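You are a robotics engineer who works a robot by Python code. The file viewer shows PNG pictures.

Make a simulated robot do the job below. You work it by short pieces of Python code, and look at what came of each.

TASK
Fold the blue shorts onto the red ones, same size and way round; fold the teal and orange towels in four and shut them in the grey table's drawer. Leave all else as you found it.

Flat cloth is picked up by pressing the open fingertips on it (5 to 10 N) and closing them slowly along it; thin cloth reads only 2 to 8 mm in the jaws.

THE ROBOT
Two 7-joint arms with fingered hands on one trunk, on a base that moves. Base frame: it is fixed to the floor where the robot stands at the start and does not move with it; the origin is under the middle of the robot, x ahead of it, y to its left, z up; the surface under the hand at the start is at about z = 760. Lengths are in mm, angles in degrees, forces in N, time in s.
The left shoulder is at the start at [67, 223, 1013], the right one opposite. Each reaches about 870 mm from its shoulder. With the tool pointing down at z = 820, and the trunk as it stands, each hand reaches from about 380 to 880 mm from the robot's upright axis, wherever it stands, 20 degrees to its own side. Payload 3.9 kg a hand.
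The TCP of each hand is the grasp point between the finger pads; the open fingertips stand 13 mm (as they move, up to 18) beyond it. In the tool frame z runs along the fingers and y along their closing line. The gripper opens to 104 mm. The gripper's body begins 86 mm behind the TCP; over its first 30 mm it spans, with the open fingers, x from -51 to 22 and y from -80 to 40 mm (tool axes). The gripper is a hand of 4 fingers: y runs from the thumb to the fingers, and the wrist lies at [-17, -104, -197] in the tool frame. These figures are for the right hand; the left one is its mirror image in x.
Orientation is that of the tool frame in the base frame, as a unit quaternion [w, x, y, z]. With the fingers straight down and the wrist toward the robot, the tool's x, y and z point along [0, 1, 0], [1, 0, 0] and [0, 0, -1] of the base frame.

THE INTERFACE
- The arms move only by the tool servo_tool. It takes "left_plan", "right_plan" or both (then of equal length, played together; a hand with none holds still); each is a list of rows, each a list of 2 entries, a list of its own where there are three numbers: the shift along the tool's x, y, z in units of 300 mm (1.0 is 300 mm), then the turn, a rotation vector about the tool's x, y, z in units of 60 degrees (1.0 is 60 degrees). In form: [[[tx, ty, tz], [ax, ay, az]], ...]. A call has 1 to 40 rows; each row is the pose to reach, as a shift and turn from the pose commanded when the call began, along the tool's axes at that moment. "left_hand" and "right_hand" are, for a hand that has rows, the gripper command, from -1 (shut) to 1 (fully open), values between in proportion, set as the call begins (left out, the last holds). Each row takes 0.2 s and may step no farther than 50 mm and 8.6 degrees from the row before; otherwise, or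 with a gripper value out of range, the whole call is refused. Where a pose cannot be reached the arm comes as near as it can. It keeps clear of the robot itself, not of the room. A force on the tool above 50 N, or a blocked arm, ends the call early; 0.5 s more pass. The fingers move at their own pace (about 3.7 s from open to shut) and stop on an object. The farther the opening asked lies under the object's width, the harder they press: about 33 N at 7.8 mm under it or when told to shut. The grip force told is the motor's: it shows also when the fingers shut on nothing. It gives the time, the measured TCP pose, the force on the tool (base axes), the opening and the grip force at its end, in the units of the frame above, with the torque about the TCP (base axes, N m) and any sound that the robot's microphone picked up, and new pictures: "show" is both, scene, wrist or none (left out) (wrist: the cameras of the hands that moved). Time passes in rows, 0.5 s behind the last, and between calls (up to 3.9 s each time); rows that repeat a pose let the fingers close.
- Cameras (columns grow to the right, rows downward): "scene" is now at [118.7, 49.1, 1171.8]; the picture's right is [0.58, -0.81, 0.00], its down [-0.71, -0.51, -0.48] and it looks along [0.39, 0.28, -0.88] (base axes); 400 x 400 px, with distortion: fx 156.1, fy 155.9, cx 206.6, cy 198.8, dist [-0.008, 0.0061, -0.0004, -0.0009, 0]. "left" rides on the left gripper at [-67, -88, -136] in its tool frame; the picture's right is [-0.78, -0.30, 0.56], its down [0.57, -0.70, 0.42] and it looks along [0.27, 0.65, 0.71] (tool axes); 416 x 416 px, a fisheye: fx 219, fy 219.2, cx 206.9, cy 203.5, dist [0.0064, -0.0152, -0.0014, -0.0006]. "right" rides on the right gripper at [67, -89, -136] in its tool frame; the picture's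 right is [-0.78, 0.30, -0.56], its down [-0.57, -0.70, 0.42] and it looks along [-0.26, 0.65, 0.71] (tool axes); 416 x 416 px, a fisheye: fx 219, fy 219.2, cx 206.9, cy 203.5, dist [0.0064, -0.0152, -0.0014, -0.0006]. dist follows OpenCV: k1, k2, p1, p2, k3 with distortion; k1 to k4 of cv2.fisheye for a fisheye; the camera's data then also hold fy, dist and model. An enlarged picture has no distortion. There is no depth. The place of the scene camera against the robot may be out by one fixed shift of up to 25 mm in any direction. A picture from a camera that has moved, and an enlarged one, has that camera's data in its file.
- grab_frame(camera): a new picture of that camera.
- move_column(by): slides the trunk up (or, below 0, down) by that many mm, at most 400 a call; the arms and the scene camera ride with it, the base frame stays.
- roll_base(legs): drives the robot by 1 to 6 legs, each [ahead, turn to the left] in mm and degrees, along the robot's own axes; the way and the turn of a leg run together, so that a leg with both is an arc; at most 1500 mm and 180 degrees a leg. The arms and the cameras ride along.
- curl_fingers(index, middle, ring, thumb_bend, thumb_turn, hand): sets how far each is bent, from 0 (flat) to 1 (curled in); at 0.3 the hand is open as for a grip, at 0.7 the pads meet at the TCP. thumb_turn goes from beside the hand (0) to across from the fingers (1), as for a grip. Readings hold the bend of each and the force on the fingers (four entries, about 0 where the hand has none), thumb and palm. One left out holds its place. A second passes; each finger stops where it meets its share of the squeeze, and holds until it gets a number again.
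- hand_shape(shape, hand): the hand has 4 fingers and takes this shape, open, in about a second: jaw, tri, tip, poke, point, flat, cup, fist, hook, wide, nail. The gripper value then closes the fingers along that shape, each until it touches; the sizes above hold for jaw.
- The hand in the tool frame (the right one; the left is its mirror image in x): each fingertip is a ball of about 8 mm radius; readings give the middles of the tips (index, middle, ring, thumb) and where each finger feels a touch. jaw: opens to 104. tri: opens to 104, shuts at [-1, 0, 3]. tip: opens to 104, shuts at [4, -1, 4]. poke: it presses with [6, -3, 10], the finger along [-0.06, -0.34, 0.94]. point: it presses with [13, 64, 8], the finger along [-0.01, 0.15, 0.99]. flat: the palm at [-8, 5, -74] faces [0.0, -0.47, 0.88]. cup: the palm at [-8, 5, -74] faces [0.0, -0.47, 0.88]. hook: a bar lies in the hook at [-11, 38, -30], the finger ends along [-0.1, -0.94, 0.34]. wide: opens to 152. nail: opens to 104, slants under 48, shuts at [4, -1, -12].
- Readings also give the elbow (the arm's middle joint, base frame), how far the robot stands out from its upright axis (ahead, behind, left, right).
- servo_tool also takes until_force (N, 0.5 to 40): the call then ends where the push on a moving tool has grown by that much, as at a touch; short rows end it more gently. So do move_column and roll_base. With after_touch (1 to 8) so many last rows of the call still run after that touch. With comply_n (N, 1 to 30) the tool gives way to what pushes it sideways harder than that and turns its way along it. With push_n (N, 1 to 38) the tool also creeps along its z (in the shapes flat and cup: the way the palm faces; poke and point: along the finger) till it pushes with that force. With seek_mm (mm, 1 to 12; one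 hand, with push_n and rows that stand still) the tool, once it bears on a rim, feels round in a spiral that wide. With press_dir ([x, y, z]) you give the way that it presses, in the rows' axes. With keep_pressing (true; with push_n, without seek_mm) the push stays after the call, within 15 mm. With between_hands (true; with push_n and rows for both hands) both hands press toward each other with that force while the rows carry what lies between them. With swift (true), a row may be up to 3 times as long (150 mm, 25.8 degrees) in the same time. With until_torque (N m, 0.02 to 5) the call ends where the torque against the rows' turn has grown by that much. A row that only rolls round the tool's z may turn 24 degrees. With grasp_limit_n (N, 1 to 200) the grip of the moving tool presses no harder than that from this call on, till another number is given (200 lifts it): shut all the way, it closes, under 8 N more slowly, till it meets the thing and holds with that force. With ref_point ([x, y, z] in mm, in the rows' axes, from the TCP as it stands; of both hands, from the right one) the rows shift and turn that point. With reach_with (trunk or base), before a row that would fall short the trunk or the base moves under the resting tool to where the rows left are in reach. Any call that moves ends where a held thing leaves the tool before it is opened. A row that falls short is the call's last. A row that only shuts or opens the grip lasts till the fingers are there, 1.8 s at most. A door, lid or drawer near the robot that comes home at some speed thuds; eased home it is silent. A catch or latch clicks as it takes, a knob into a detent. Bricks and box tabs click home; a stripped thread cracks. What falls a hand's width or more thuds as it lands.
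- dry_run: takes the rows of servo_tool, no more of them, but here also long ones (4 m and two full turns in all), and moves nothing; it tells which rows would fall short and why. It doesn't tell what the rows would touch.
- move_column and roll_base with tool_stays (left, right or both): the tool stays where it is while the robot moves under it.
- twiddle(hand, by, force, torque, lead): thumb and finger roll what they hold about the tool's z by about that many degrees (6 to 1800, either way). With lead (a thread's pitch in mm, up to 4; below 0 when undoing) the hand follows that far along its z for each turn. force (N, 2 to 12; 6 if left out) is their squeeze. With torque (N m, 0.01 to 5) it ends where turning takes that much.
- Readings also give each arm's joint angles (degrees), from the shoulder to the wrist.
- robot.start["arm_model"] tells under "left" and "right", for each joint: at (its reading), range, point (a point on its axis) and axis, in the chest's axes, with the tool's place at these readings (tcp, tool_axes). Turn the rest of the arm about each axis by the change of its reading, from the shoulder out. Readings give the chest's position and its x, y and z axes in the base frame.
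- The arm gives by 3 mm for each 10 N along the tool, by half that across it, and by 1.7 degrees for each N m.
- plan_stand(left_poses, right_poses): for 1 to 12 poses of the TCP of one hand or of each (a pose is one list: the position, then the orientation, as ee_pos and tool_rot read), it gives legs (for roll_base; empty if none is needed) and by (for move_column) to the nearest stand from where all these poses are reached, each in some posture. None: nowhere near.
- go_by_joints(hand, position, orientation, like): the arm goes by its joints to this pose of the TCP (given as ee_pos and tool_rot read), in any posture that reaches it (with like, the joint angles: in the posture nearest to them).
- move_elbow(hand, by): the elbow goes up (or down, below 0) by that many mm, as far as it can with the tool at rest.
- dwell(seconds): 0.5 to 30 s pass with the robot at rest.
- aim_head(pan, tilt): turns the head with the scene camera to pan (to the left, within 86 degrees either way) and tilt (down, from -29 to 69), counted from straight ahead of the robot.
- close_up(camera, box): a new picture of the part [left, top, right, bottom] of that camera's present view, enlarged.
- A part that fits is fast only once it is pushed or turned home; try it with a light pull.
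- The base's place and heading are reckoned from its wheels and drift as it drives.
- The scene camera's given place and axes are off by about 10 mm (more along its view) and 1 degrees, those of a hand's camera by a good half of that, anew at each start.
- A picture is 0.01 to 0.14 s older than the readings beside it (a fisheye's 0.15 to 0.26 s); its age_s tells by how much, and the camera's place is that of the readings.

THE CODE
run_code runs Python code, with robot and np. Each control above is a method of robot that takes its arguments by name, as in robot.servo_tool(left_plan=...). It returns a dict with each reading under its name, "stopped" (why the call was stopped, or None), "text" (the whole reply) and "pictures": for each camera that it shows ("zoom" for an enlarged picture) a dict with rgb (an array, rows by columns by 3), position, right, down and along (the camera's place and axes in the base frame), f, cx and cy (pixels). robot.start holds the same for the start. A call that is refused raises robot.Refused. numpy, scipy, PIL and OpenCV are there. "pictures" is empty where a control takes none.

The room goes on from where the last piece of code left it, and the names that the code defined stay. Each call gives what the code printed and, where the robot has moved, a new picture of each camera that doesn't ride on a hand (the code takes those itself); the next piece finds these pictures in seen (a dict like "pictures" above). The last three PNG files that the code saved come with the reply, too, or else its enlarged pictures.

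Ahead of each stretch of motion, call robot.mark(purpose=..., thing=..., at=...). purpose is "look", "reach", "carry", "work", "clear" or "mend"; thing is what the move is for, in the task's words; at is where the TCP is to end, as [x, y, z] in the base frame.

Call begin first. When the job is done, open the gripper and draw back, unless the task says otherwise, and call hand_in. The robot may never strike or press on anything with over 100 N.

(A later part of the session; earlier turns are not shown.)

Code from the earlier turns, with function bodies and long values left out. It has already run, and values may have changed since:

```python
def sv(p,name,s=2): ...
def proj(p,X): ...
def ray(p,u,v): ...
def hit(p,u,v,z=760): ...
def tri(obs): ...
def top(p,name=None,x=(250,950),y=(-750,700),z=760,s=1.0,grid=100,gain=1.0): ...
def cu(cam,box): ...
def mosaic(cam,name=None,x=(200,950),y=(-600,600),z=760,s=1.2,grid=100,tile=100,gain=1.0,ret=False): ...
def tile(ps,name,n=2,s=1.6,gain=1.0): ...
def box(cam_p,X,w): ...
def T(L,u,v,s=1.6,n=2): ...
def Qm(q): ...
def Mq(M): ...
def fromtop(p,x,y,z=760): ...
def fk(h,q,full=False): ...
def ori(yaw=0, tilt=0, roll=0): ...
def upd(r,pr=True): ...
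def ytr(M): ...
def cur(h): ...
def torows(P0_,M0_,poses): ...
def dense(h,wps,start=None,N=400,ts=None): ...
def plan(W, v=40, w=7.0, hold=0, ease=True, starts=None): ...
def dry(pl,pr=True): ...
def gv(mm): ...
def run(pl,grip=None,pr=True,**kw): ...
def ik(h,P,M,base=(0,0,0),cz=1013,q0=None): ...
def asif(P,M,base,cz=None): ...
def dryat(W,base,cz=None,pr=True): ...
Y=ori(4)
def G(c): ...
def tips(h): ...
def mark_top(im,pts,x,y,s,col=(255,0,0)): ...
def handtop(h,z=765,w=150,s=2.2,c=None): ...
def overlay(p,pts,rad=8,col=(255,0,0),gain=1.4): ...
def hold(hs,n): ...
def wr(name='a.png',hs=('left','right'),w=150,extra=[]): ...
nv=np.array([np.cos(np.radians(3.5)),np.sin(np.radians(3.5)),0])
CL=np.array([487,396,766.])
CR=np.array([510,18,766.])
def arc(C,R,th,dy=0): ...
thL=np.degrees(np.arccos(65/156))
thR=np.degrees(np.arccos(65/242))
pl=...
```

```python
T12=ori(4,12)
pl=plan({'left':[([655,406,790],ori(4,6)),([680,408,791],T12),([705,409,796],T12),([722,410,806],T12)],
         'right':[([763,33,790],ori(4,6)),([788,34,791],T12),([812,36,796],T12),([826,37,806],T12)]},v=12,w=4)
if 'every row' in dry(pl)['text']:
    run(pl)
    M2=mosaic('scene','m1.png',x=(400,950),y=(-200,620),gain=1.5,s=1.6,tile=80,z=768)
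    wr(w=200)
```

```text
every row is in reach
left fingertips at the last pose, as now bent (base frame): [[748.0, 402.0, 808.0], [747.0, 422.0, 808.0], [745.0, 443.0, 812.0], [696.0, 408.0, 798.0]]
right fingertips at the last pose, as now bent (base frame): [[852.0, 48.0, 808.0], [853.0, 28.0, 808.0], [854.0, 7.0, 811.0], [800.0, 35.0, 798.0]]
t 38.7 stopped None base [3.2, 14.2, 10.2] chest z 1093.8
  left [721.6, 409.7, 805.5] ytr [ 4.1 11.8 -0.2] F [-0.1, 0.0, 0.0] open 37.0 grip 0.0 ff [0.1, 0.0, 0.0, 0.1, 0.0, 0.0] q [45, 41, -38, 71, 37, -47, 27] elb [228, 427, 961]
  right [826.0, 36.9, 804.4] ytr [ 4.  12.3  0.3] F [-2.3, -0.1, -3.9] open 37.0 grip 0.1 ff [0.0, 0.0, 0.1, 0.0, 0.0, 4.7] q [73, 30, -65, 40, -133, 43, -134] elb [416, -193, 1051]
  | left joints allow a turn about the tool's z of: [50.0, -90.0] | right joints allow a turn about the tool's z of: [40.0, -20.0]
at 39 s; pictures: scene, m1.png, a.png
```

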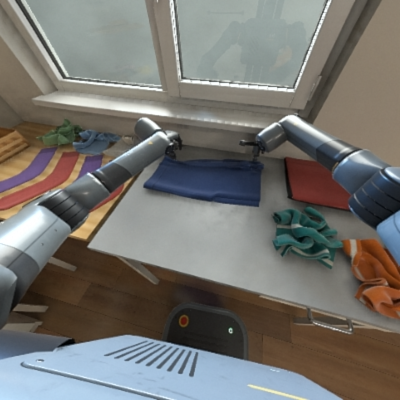

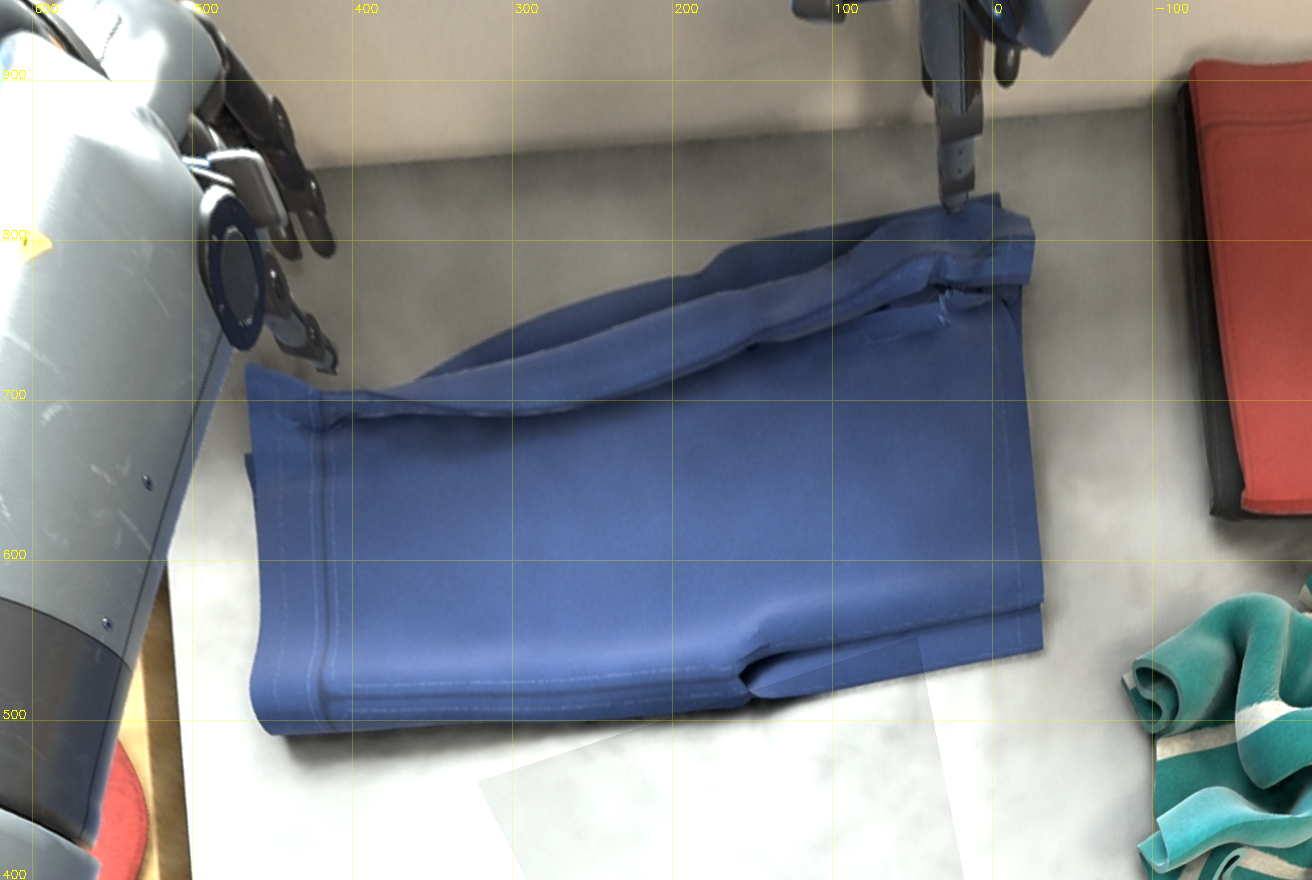

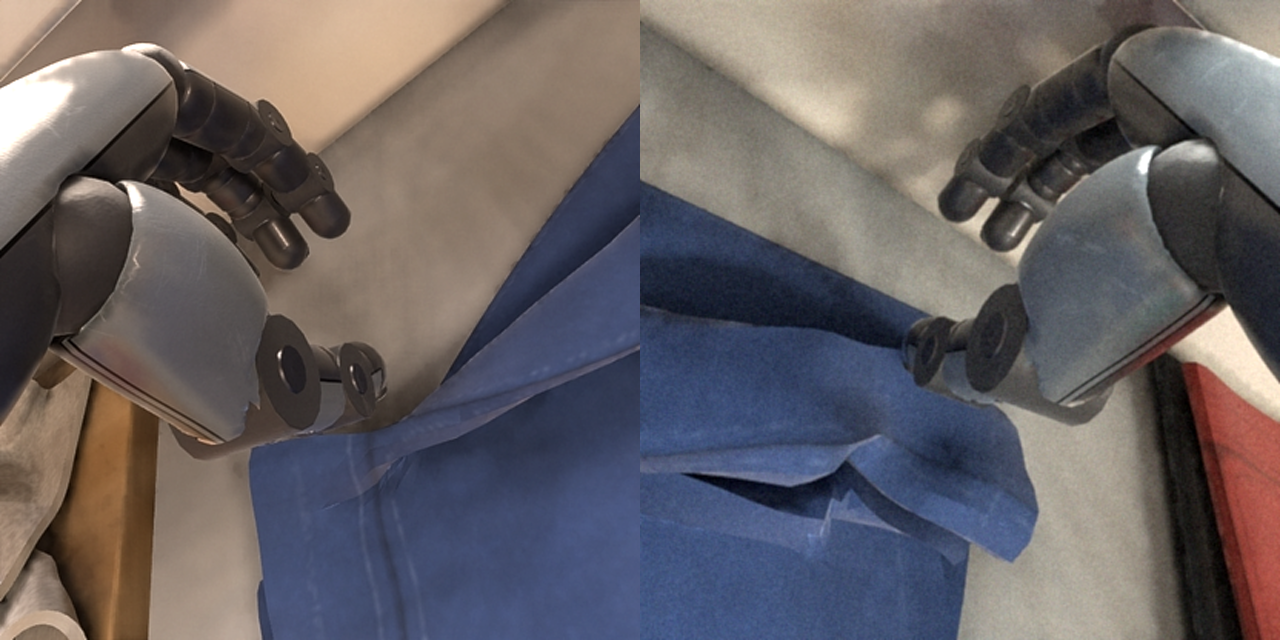

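```python
robot.mark(purpose='clear',thing='blue shorts',at=[790,45,830])
run(plan({'right':[([812,37,808],T12),([790,45,830],T12)]},v=20))
ps=G('scene'); pL=G('left'); pR=G('right')
tile([cu('scene',box(ps,[770,30,775],40)),cu('scene',box(ps,[720,230,775],70)),cu('left',box(pL,[760,100,775],110)),cu('right',box(pR,[760,130,775],220))],'a.png',gain=1.8)
```

```text
t 40.0 stopped None base [3.3, 14.2, 10.2] chest z 1092.8
  left [721.0, 409.6, 807.1] ytr [ 4.1 11.8 -0.2] F [-0.2, 0.0, 0.1] open 37.0 grip 0.1 ff [0.1, 0.0, 0.1, 0.0, 0.0, 0.1] q [45, 41, -37, 72, 37, -47, 27] elb [228, 427, 960]
  right [789.7, 45.6, 832.6] ytr [ 4.1 11.8 -0.2] F [-0.3, 0.2, 0.5] open 37.0 grip 0.0 ff [0.0, 0.1, 0.1, 0.1, 0.0, 0.0] q [73, 37, -65, 57, -136, 52, -127] elb [416, -227, 1062]
  | right joints allow a turn about the tool's z of: [50.0, -20.0]
at 40 s; pictures: scene, a.png
```

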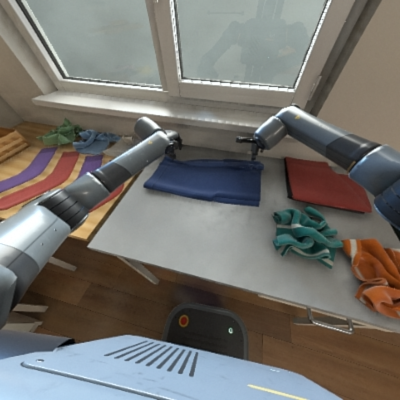

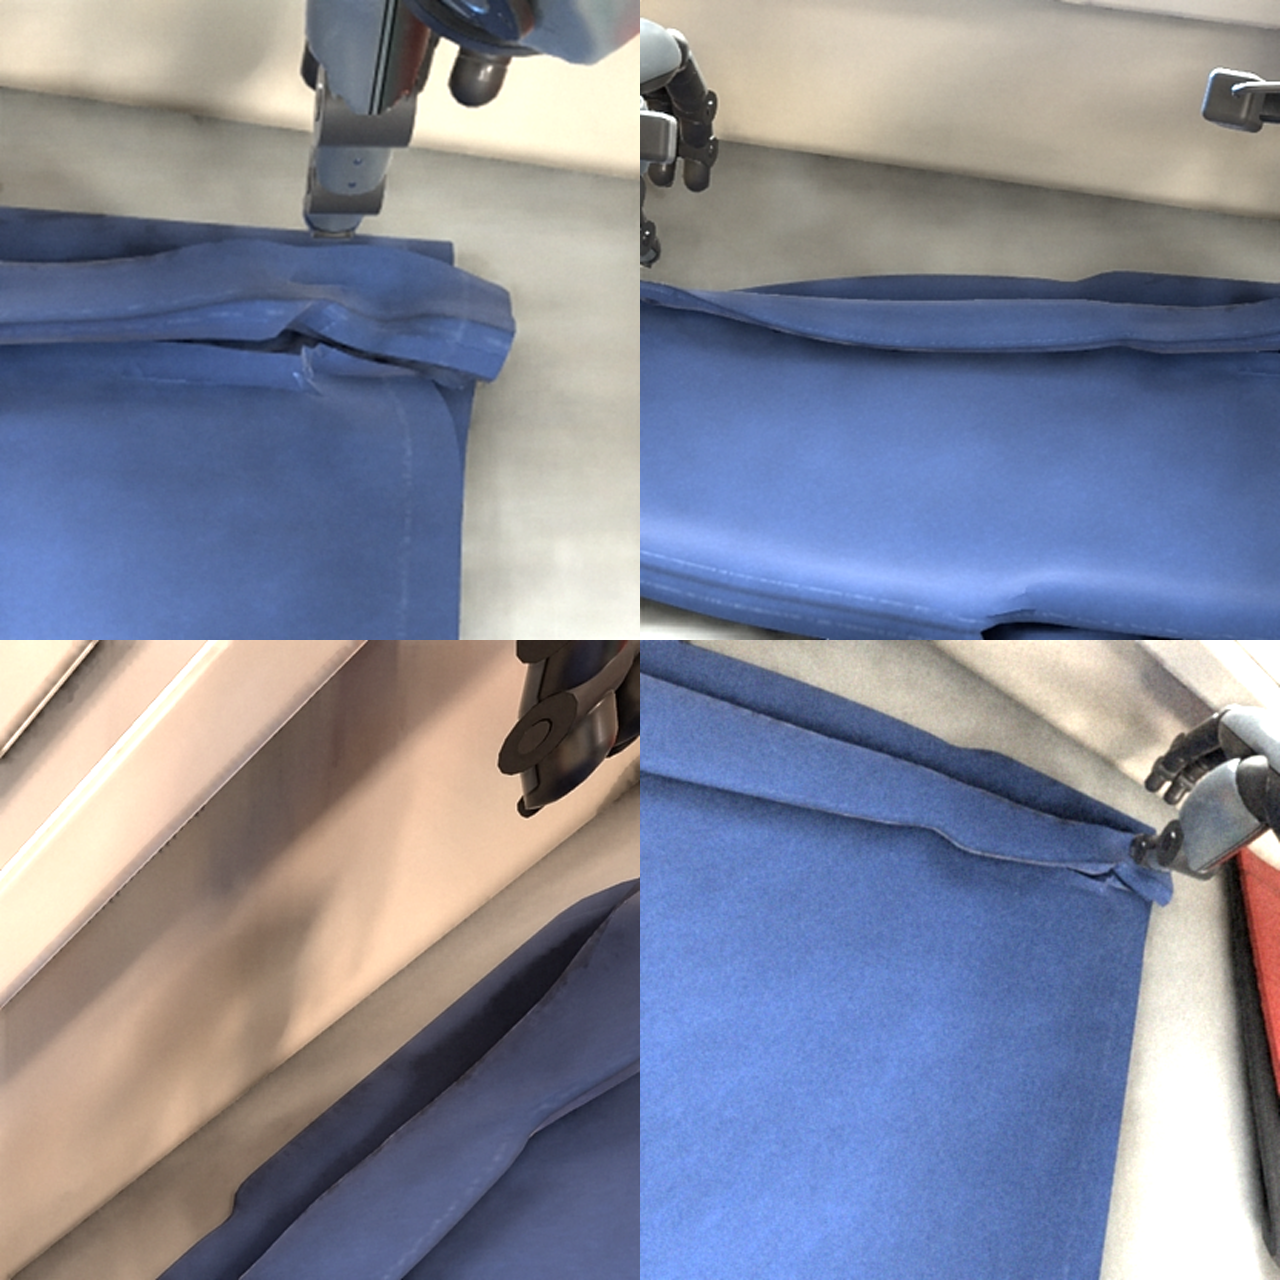

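```python
robot.mark(purpose='mend',thing='curled edge of the blue shorts',at=[820,62,792])
T22=ori(4,23)
pl=plan({'left':[([705,370,835],ori(4,16)),([680,270,830],T22),([676,252,800],T22)],
         'right':[([765,50,840],ori(4,16)),([742,55,830],T22),([736,56,800],T22)]},v=30)
if 'every row' in dry(pl)['text']:
    run(pl,pr=False)
    r=run(plan({'left':[([677,252,789],T22)],'right':[([737,56,789],T22)]},v=4,ease=False),until_force=2)
    wr(w=200)
```

```text
every row is in reach
left fingertips at the last pose, as now bent (base frame): [[702.0, 245.0, 805.0], [701.0, 265.0, 805.0], [698.0, 286.0, 809.0], [653.0, 251.0, 785.0]]
right fingertips at the last pose, as now bent (base frame): [[761.0, 66.0, 806.0], [763.0, 46.0, 806.0], [763.0, 25.0, 809.0], [712.0, 54.0, 787.0]]
t 43.6 stopped None base [3.2, 14.2, 10.2] chest z 1093.7
  left [677.1, 252.3, 788.9] ytr [ 4.  23.2 -0.2] F [-0.3, 0.4, 0.9] open 36.8 grip 0.1 ff [0.0, 0.1, 0.0, 0.0, 0.0, 0.1] q [31, 32, -41, 91, -1, -49, 54] elb [185, 392, 889]
  right [736.8, 55.5, 789.5] ytr [ 4.  23.1 -0.2] F [-0.6, 0.4, 2.1] open 34.9 grip 0.0 ff [0.0, 0.1, 0.0, 0.1, 0.0, 0.0] q [67, 42, -71, 79, -161, 57, -100] elb [405, -259, 1039]
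  | left joints allow a turn about the tool's z of: [50.0, -50.0] | right joints allow a turn about the tool's z of: [90.0, -40.0]
at 44 s; pictures: scene, a.png
```

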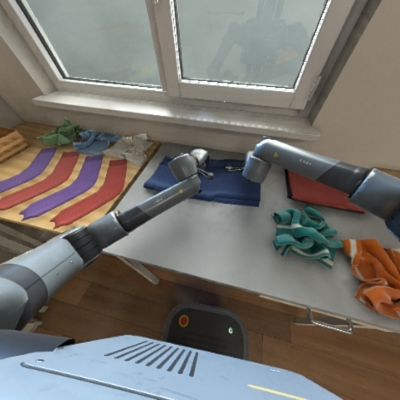

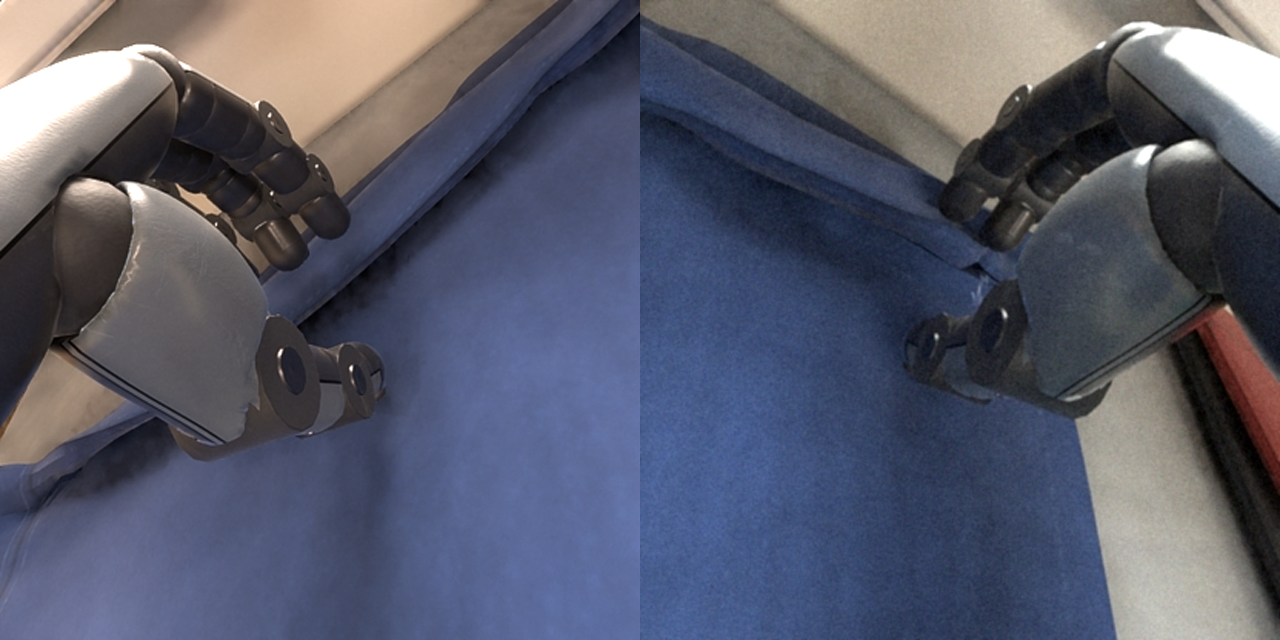

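```python
pl=plan({'left':[([683,252,793],T22),([730,255,794],T22),([770,258,798],T22),([795,259,802],T22)],
         'right':[([742,56,794],T22),([770,57,794],T22),([798,59,796],T22),([818,60,798],T22)]},v=12)
if 'every row' in dry(pl)['text']:
    run(pl)
    M2=mosaic('scene','m1.png',x=(400,950),y=(-200,620),gain=1.5,s=1.6,tile=80,z=768)
    wr(w=240)
```

```text
every row is in reach
left fingertips at the last pose, as now bent (base frame): [[821.0, 252.0, 808.0], [820.0, 272.0, 808.0], [817.0, 292.0, 812.0], [772.0, 257.0, 789.0]]
right fingertips at the last pose, as now bent (base frame): [[843.0, 71.0, 804.0], [844.0, 51.0, 804.0], [845.0, 30.0, 807.0], [795.0, 58.0, 785.0]]
t 46.5 stopped None base [3.2, 14.2, 10.2] chest z 1093.6
  left [795.9, 258.5, 801.7] ytr [ 4.  22.8 -0.1] F [-0.1, 0.1, 0.0] open 36.8 grip 0.0 ff [0.0, 0.0, 0.0, 0.0, 0.0, 0.0] q [52, 20, -43, 55, 8, -36, 48] elb [280, 328, 944]
  right [818.1, 59.8, 796.7] ytr [ 3.9 23.  -0.1] F [-0.6, 0.1, 0.6] open 36.3 grip 0.1 ff [0.1, 0.1, 0.0, 0.0, 0.0, 0.0] q [72, 31, -70, 52, -154, 43, -111] elb [414, -201, 1043]
  | left joints allow a turn about the tool's z of: [30.0, -30.0] | right joints allow a turn about the tool's z of: [50.0, -20.0]
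at 47 s; pictures: scene, m1.png, a.png
```

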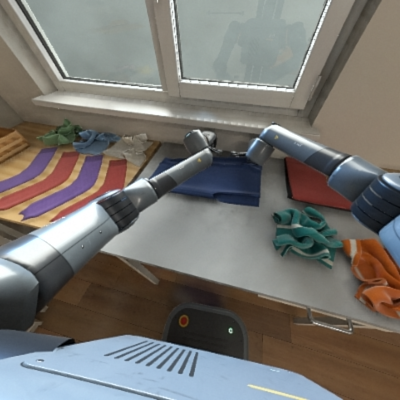

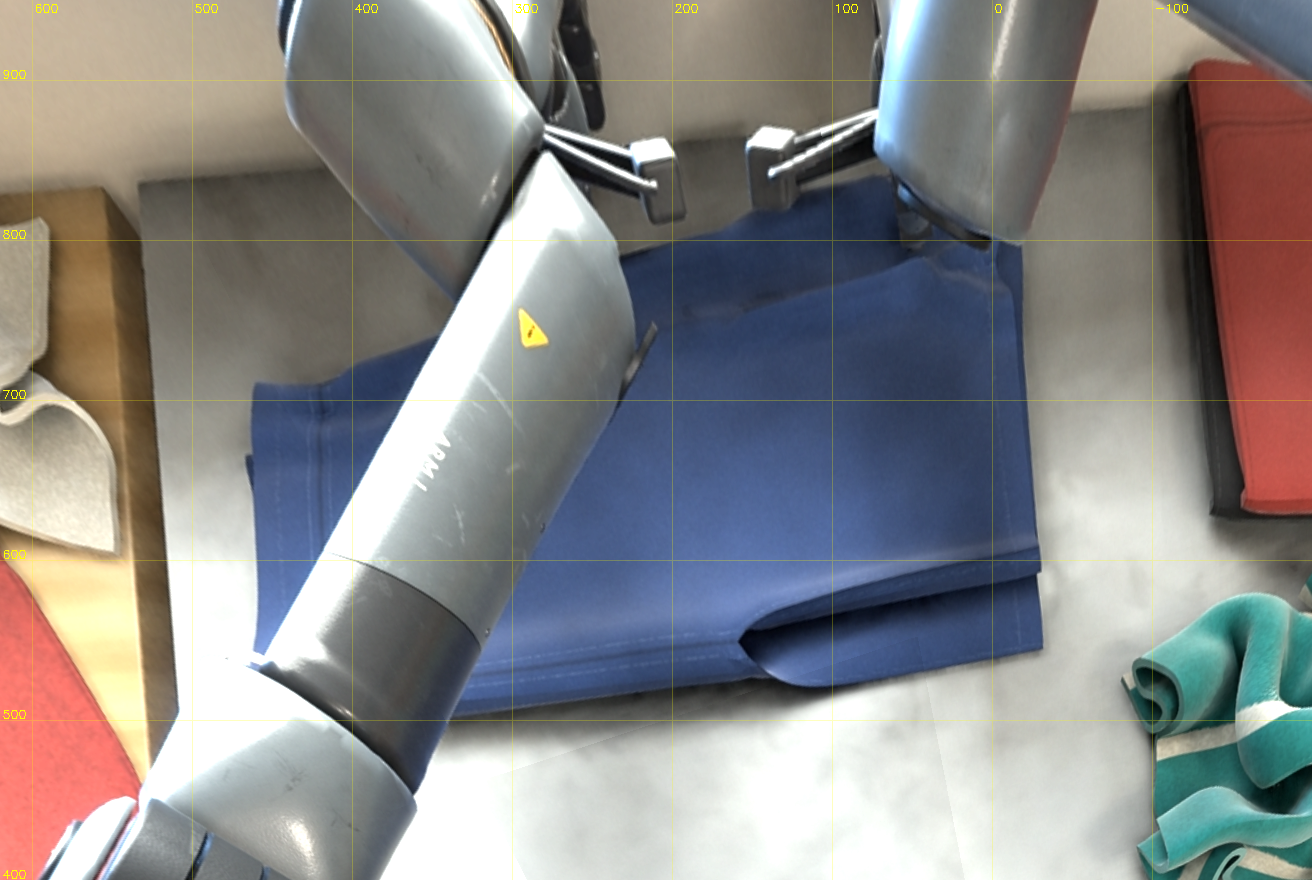

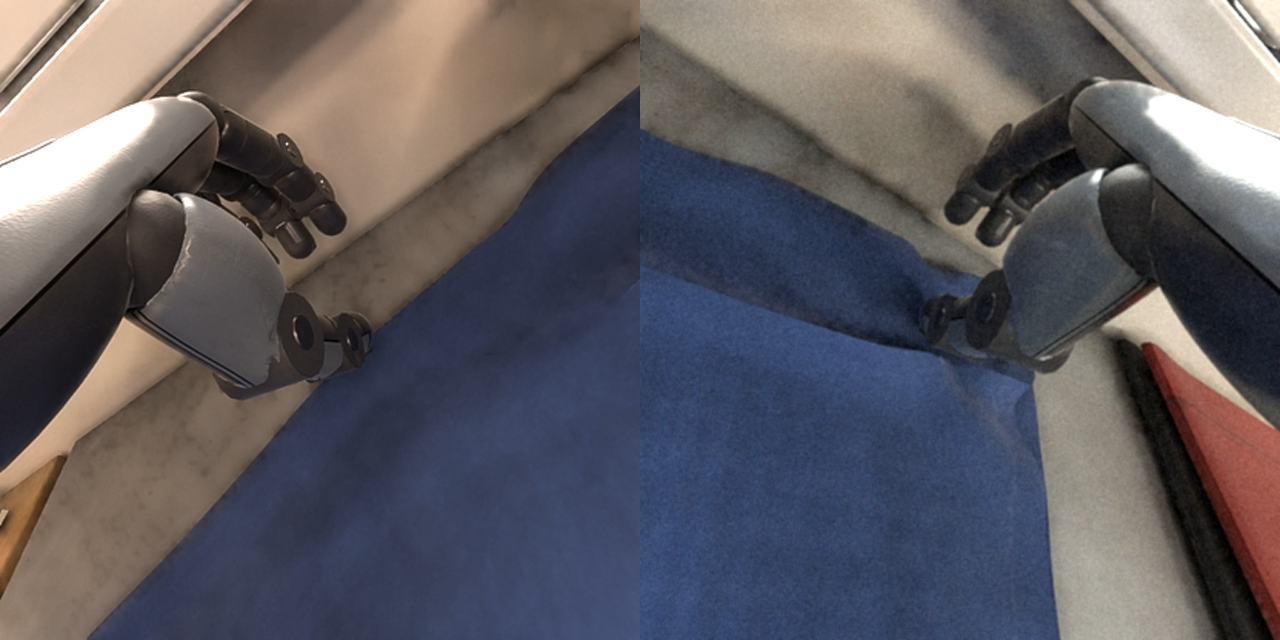

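```python
robot.mark(purpose='clear',thing='blue shorts',at=[640,-60,900])
pl=plan({'left':[([785,259,814],T22),([745,275,845],T22),([560,400,920],Y)],
         'right':[([810,59,812],T22),([772,50,845],T22),([640,-110,920],Y)]},v=35)
if 'every row' in dry(pl)['text']:
    run(pl,grip={'left':gv(70),'right':gv(70)})
    M2=mosaic('scene','m1.png',x=(400,950),y=(-200,620),gain=1.5,s=1.6,tile=80,z=770)
    ps=G('scene'); pL=G('left'); pR=G('right')
    tile([cu('scene',box(ps,[800,30,775],45)),cu('scene',box(ps,[560,130,775],70)),cu('left',box(pL,[700,150,775],200)),cu('right',box(pR,[720,30,775],180))],'a.png',gain=1.8)
```

```text
every row is in reach
left fingertips at the last pose, as now bent (base frame): [[586.0, 393.0, 916.0], [584.0, 413.0, 916.0], [583.0, 434.0, 920.0], [532.0, 398.0, 917.0]]
right fingertips at the last pose, as now bent (base frame): [[666.0, -100.0, 916.0], [667.0, -120.0, 916.0], [669.0, -141.0, 919.0], [614.0, -113.0, 917.0]]
t 49.5 stopped None base [3.2, 14.2, 10.2] chest z 1093.2
  left [559.4, 400.2, 920.1] ytr [ 4.1 -0.   0. ] F [-0.2, 0.3, 0.2] open 69.2 grip 0.0 ff [0.1, 0.1, 0.0, 0.1, 0.0, 0.0] q [31, 60, -19, 112, 51, -80, 33] elb [139, 497, 986]
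  right [641.0, -110.7, 920.4] ytr [4.5 0.  0.3] F [-0.1, 0.3, 0.0] open 72.0 grip 0.1 ff [0.1, 0.1, 0.0, 0.2, 0.0, 0.0] q [68, 80, -61, 101, -111, 64, -132] elb [323, -403, 1135]
  | left joints allow a turn about the tool's z of: [150.0, -140.0] | right joints allow a turn about the tool's z of: [320.0, -20.0]
at 49 s; pictures: scene, m1.png, a.png
```

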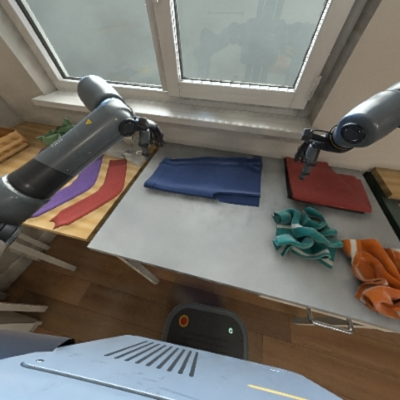

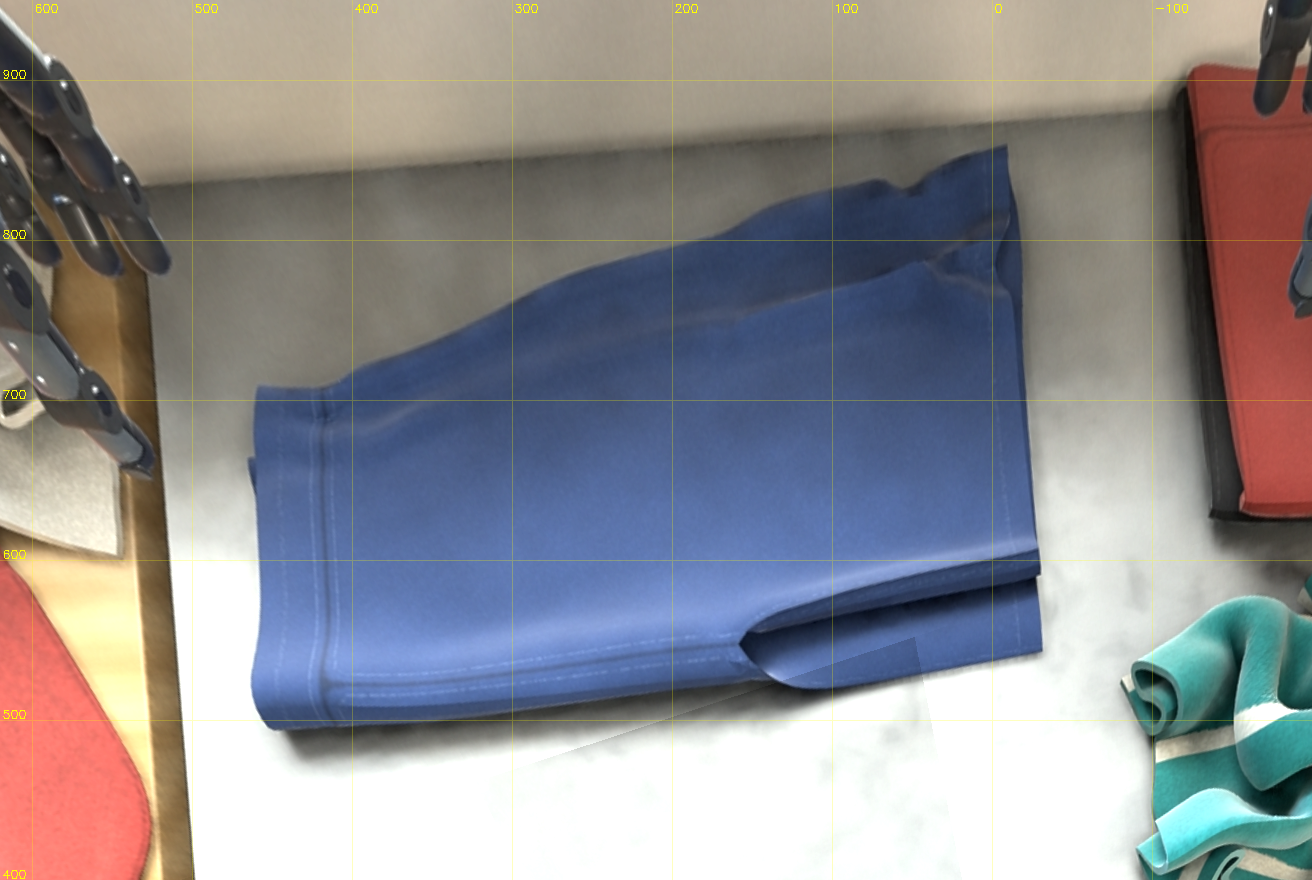

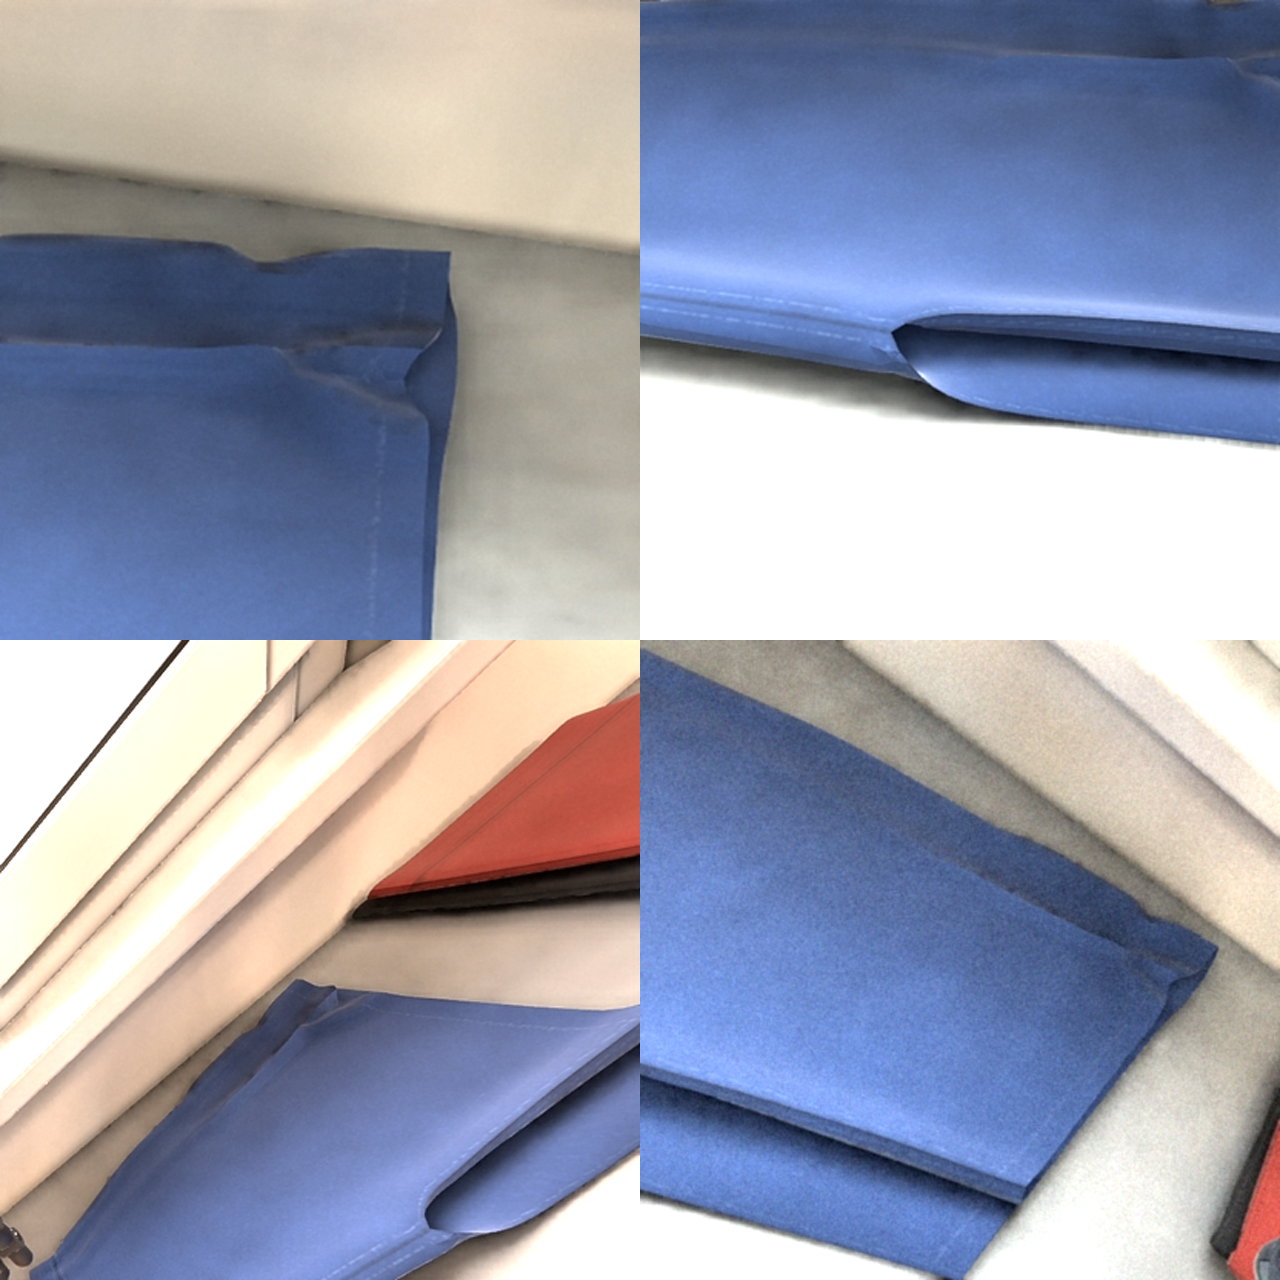

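```python
_=mosaic('right','a.png',x=(480,950),y=(-500,300),gain=1.5,s=1.6,tile=140,z=772,grid=50)
_=mosaic('left','b.png',x=(450,950),y=(-200,550),gain=1.5,s=1.6,tile=140,z=772,grid=50)
_=mosaic('scene','c.png',x=(480,980),y=(-520,0),gain=1.3,s=1.6,tile=80,z=778,grid=50)
```

```text
at 49 s; pictures: a.png, b.png, c.png
```

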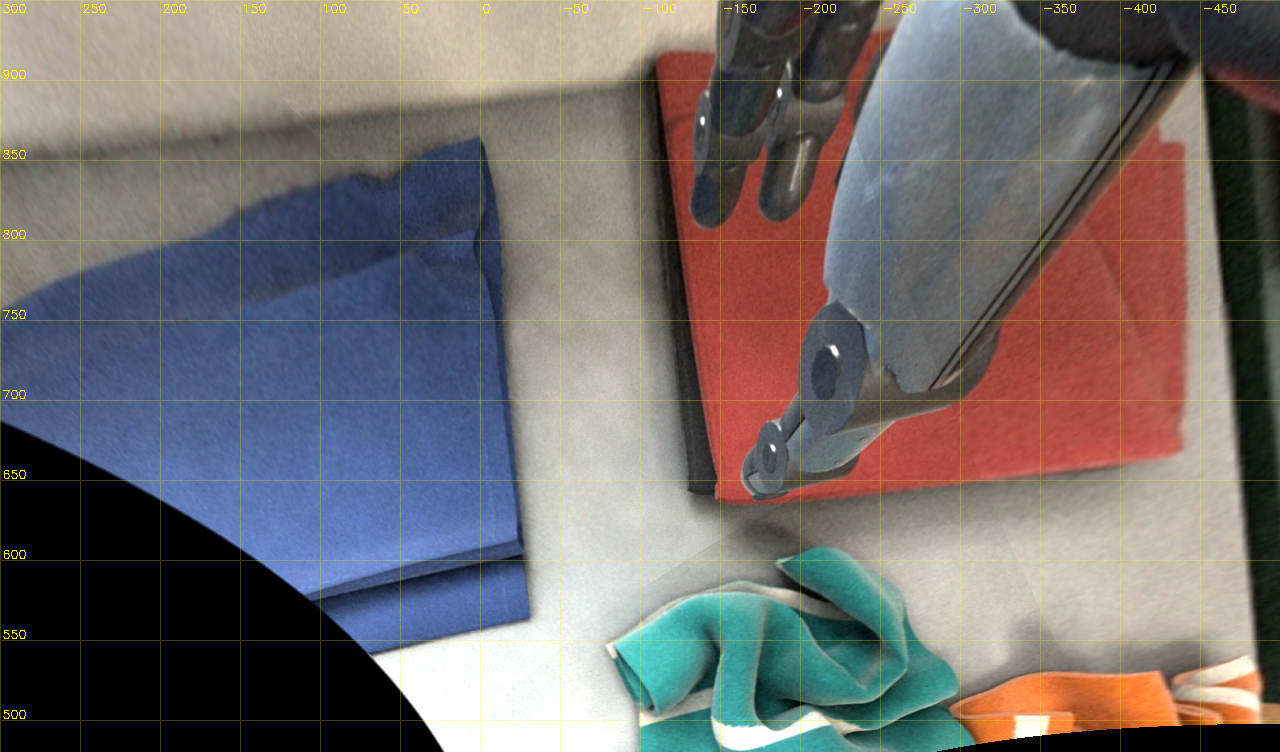

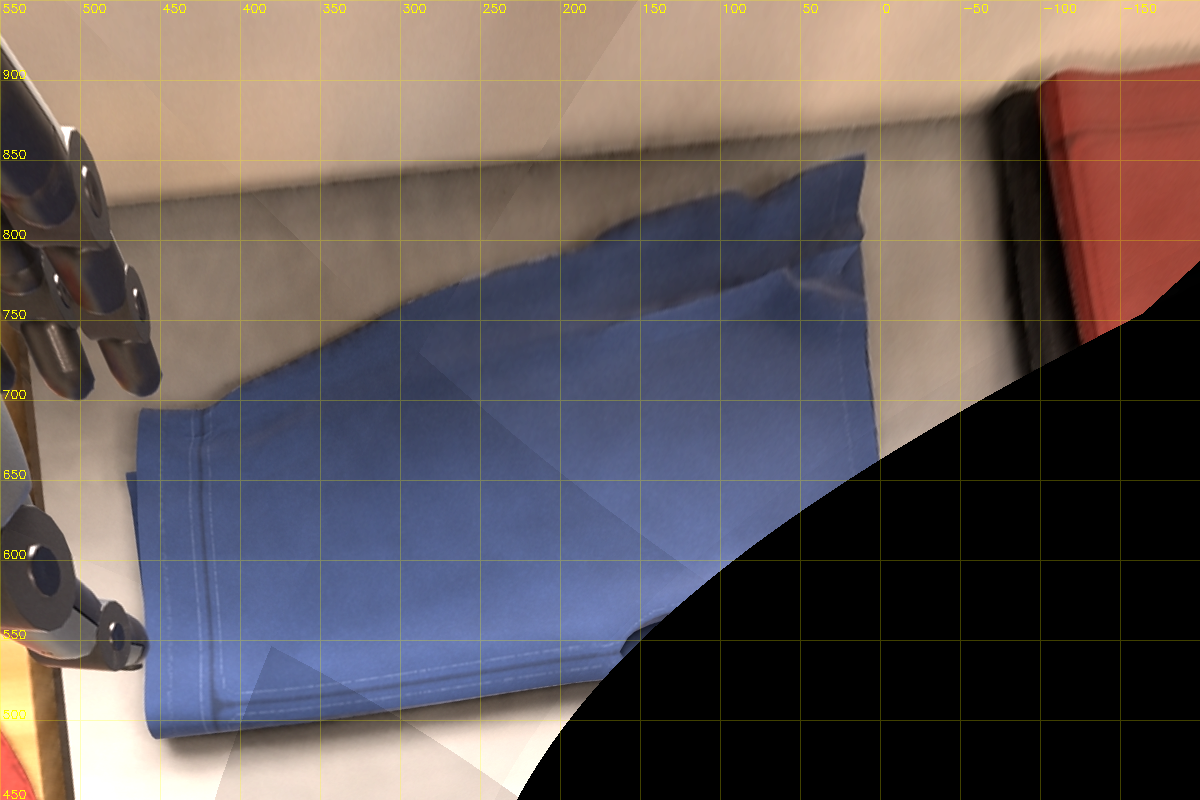

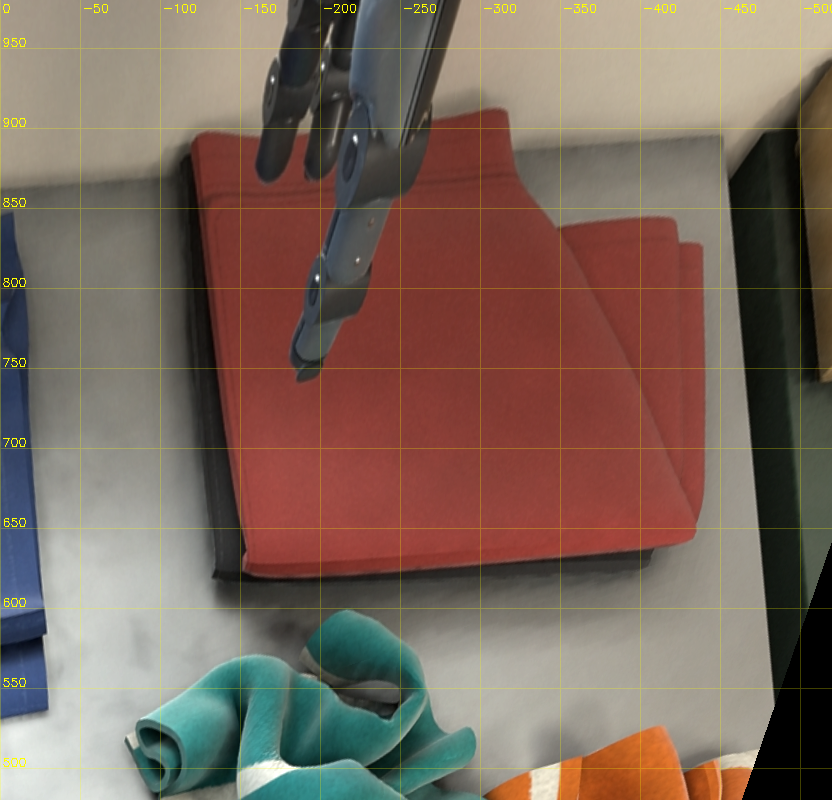

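```python
robot.mark(purpose='mend',thing='top half of the blue shorts',at=[572,88,787])
Tm=ori(4,-8)
pl=plan({'left':[([550,345,840],Tm),([548,338,796],Tm)],'right':[([615,50,860],Tm),([608,92,796],Tm)]},v=35)
if 'every row' in dry(pl)['text']:
    run(pl,pr=False)
    run(hold(['left','right'],8),push_n=2)
    PL,_=cur('left');PR,_=cur('right')
    run({'left':[(PL-nv*d,Tm) for d in (3,8,14,20)],'right':[(PR-nv*d,Tm) for d in (3,8,14,20)]},push_n=2)
    M2=mosaic('scene','m1.png',x=(400,950),y=(-200,620),gain=1.5,s=1.6,tile=80,z=770)
    wr(w=300)
```

```text
every row is in reach
left fingertips at the last pose, as now bent (base frame): [[589.0, 330.0, 786.0], [589.0, 352.0, 786.0], [588.0, 374.0, 790.0], [504.0, 335.0, 799.0]]
right fingertips at the last pose, as now bent (base frame): [[649.0, 105.0, 785.0], [651.0, 83.0, 785.0], [653.0, 61.0, 788.0], [564.0, 88.0, 798.0]]
t 53.6 stopped None base [3.2, 14.2, 10.2] chest z 1093.2
  left [547.1, 338.4, 789.2] ytr [ 4.2 -7.9  0.1] F [-0.3, 0.0, -0.2] open 69.2 grip 0.0 ff [0.1, 0.0, 0.0, 0.1, 0.0, 0.0] q [28, 51, -33, 109, 40, -76, 39] elb [145, 468, 939]
  right [608.3, 91.6, 789.2] ytr [ 3.9 -7.9 -0.1] F [0.1, -0.3, 0.1] open 72.0 grip 0.0 ff [0.0, 0.0, 0.1, 0.0, 0.0, 0.0] q [72, 41, -71, 82, -125, 72, -114] elb [412, -245, 1062]
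  | left joints allow a turn about the tool's z of: [140.0, -70.0] | right joints allow a turn about the tool's z of: [90.0, -40.0]
t 54.9 stopped None base [3.3, 14.2, 10.2] chest z 1093.2
  left [527.0, 337.2, 786.2] ytr [ 3.7 -7.8  0.1] F [0.7, 0.0, 0.5] open 69.4 grip 0.1 ff [0.0, 0.1, 0.1, 0.1, 0.0, 0.0] q [24, 53, -32, 113, 40, -76, 40] elb [127, 475, 938]
  right [587.8, 89.7, 786.2] ytr [ 3.8 -7.8 -0.1] F [0.3, 0.2, 0.2] open 72.1 grip 0.2 ff [0.0, 0.0, 0.0, 0.1, 0.0, 0.0] q [72, 42, -72, 87, -126, 73, -110] elb [411, -253, 1062]
  | left joints allow a turn about the tool's z of: [200.0, -70.0] | right joints allow a turn about the tool's z of: [100.0, -40.0]
at 55 s; pictures: scene, m1.png, a.png
```

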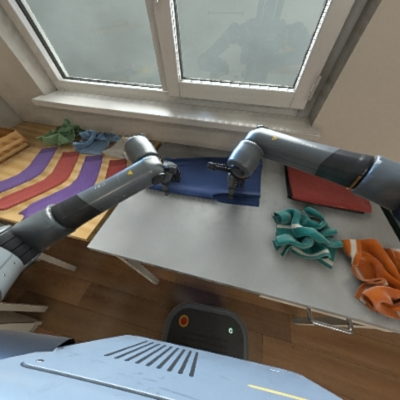

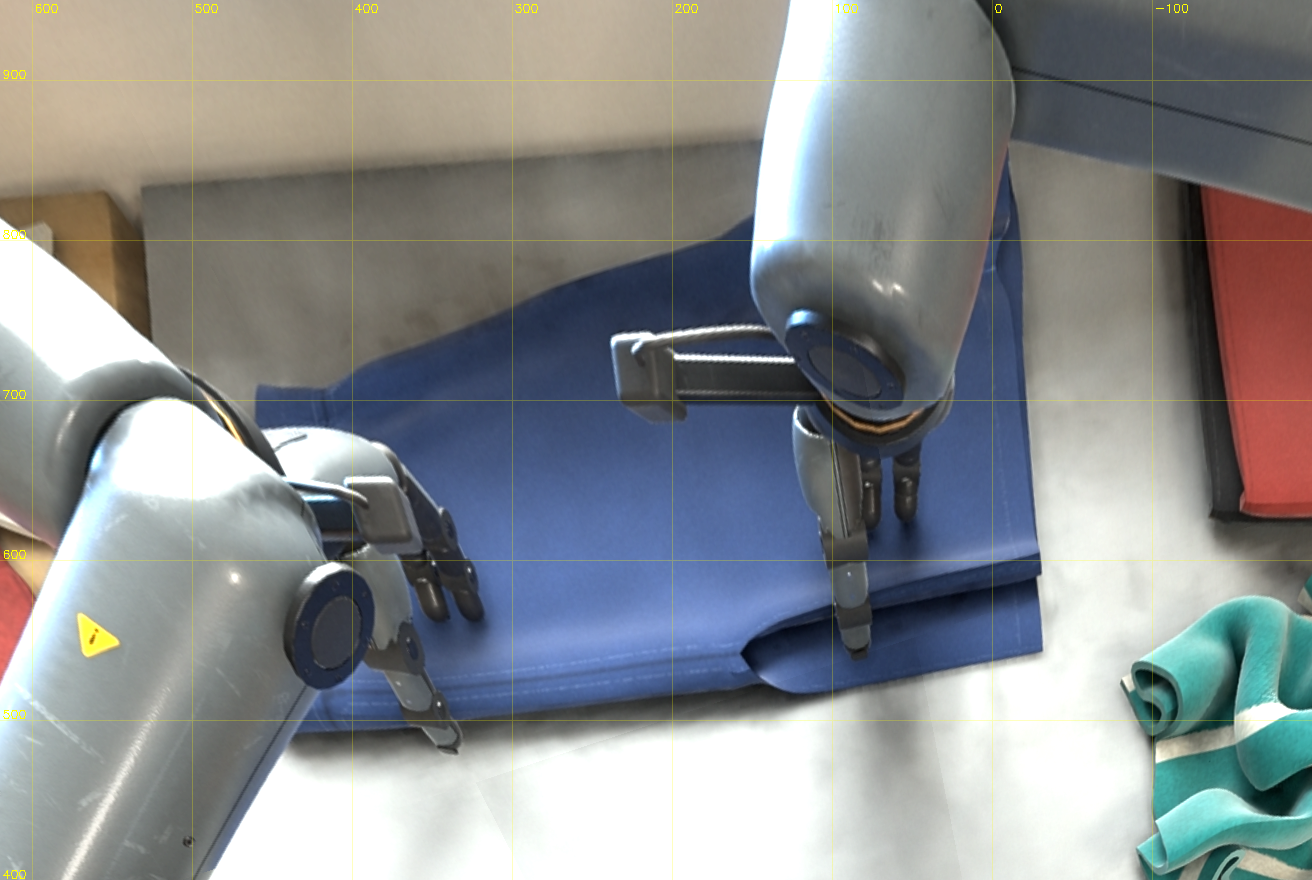

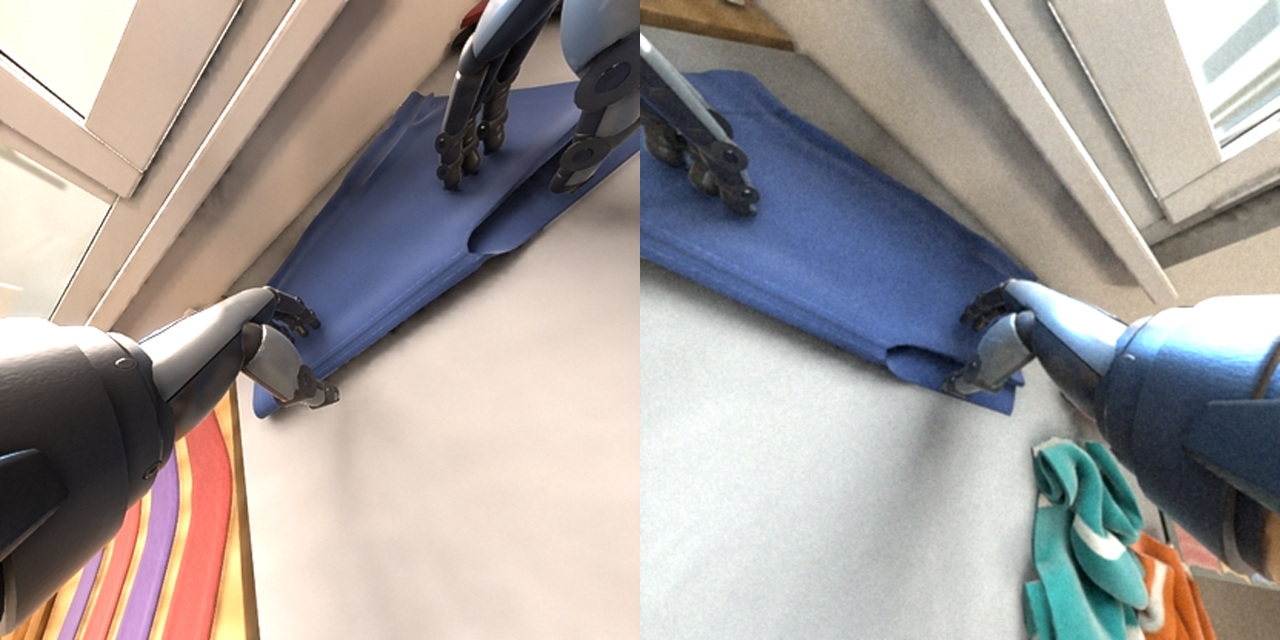

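```python
PL,_=cur('left');PR,_=cur('right')
ds=(0,0,3,7,11,15,19)
run({'left':[(PL-nv*d-[0,0,1],Tm) for d in ds],'right':[(PR-nv*d-[0,0,1],Tm) for d in ds]},push_n=2)
M2=mosaic('scene','m1.png',x=(400,950),y=(-200,620),gain=1.5,s=1.6,tile=80,z=770)
wr(w=300)
```

```text
t 56.9 stopped None base [3.2, 14.2, 10.2] chest z 1093.2
  left [507.6, 336.2, 785.6] ytr [ 4.1 -8.2  0. ] F [0.9, -0.3, 1.3] open 69.2 grip 0.0 ff [0.0, 0.0, 0.0, 0.0, 0.0, 0.1] q [21, 54, -31, 117, 40, -77, 41] elb [111, 480, 938]
  right [568.9, 88.3, 785.2] ytr [ 3.7 -8.1 -0.2] F [0.5, 0.2, 1.0] open 71.3 grip 0.0 ff [0.0, 0.0, 0.0, 0.0, 0.1, 0.0] q [72, 43, -72, 90, -126, 74, -108] elb [410, -258, 1063]
  | left joints allow a turn about the tool's z of: [210.0, -60.0] | right joints allow a turn about the tool's z of: [110.0, -40.0]
at 57 s; pictures: scene, m1.png, a.png
```

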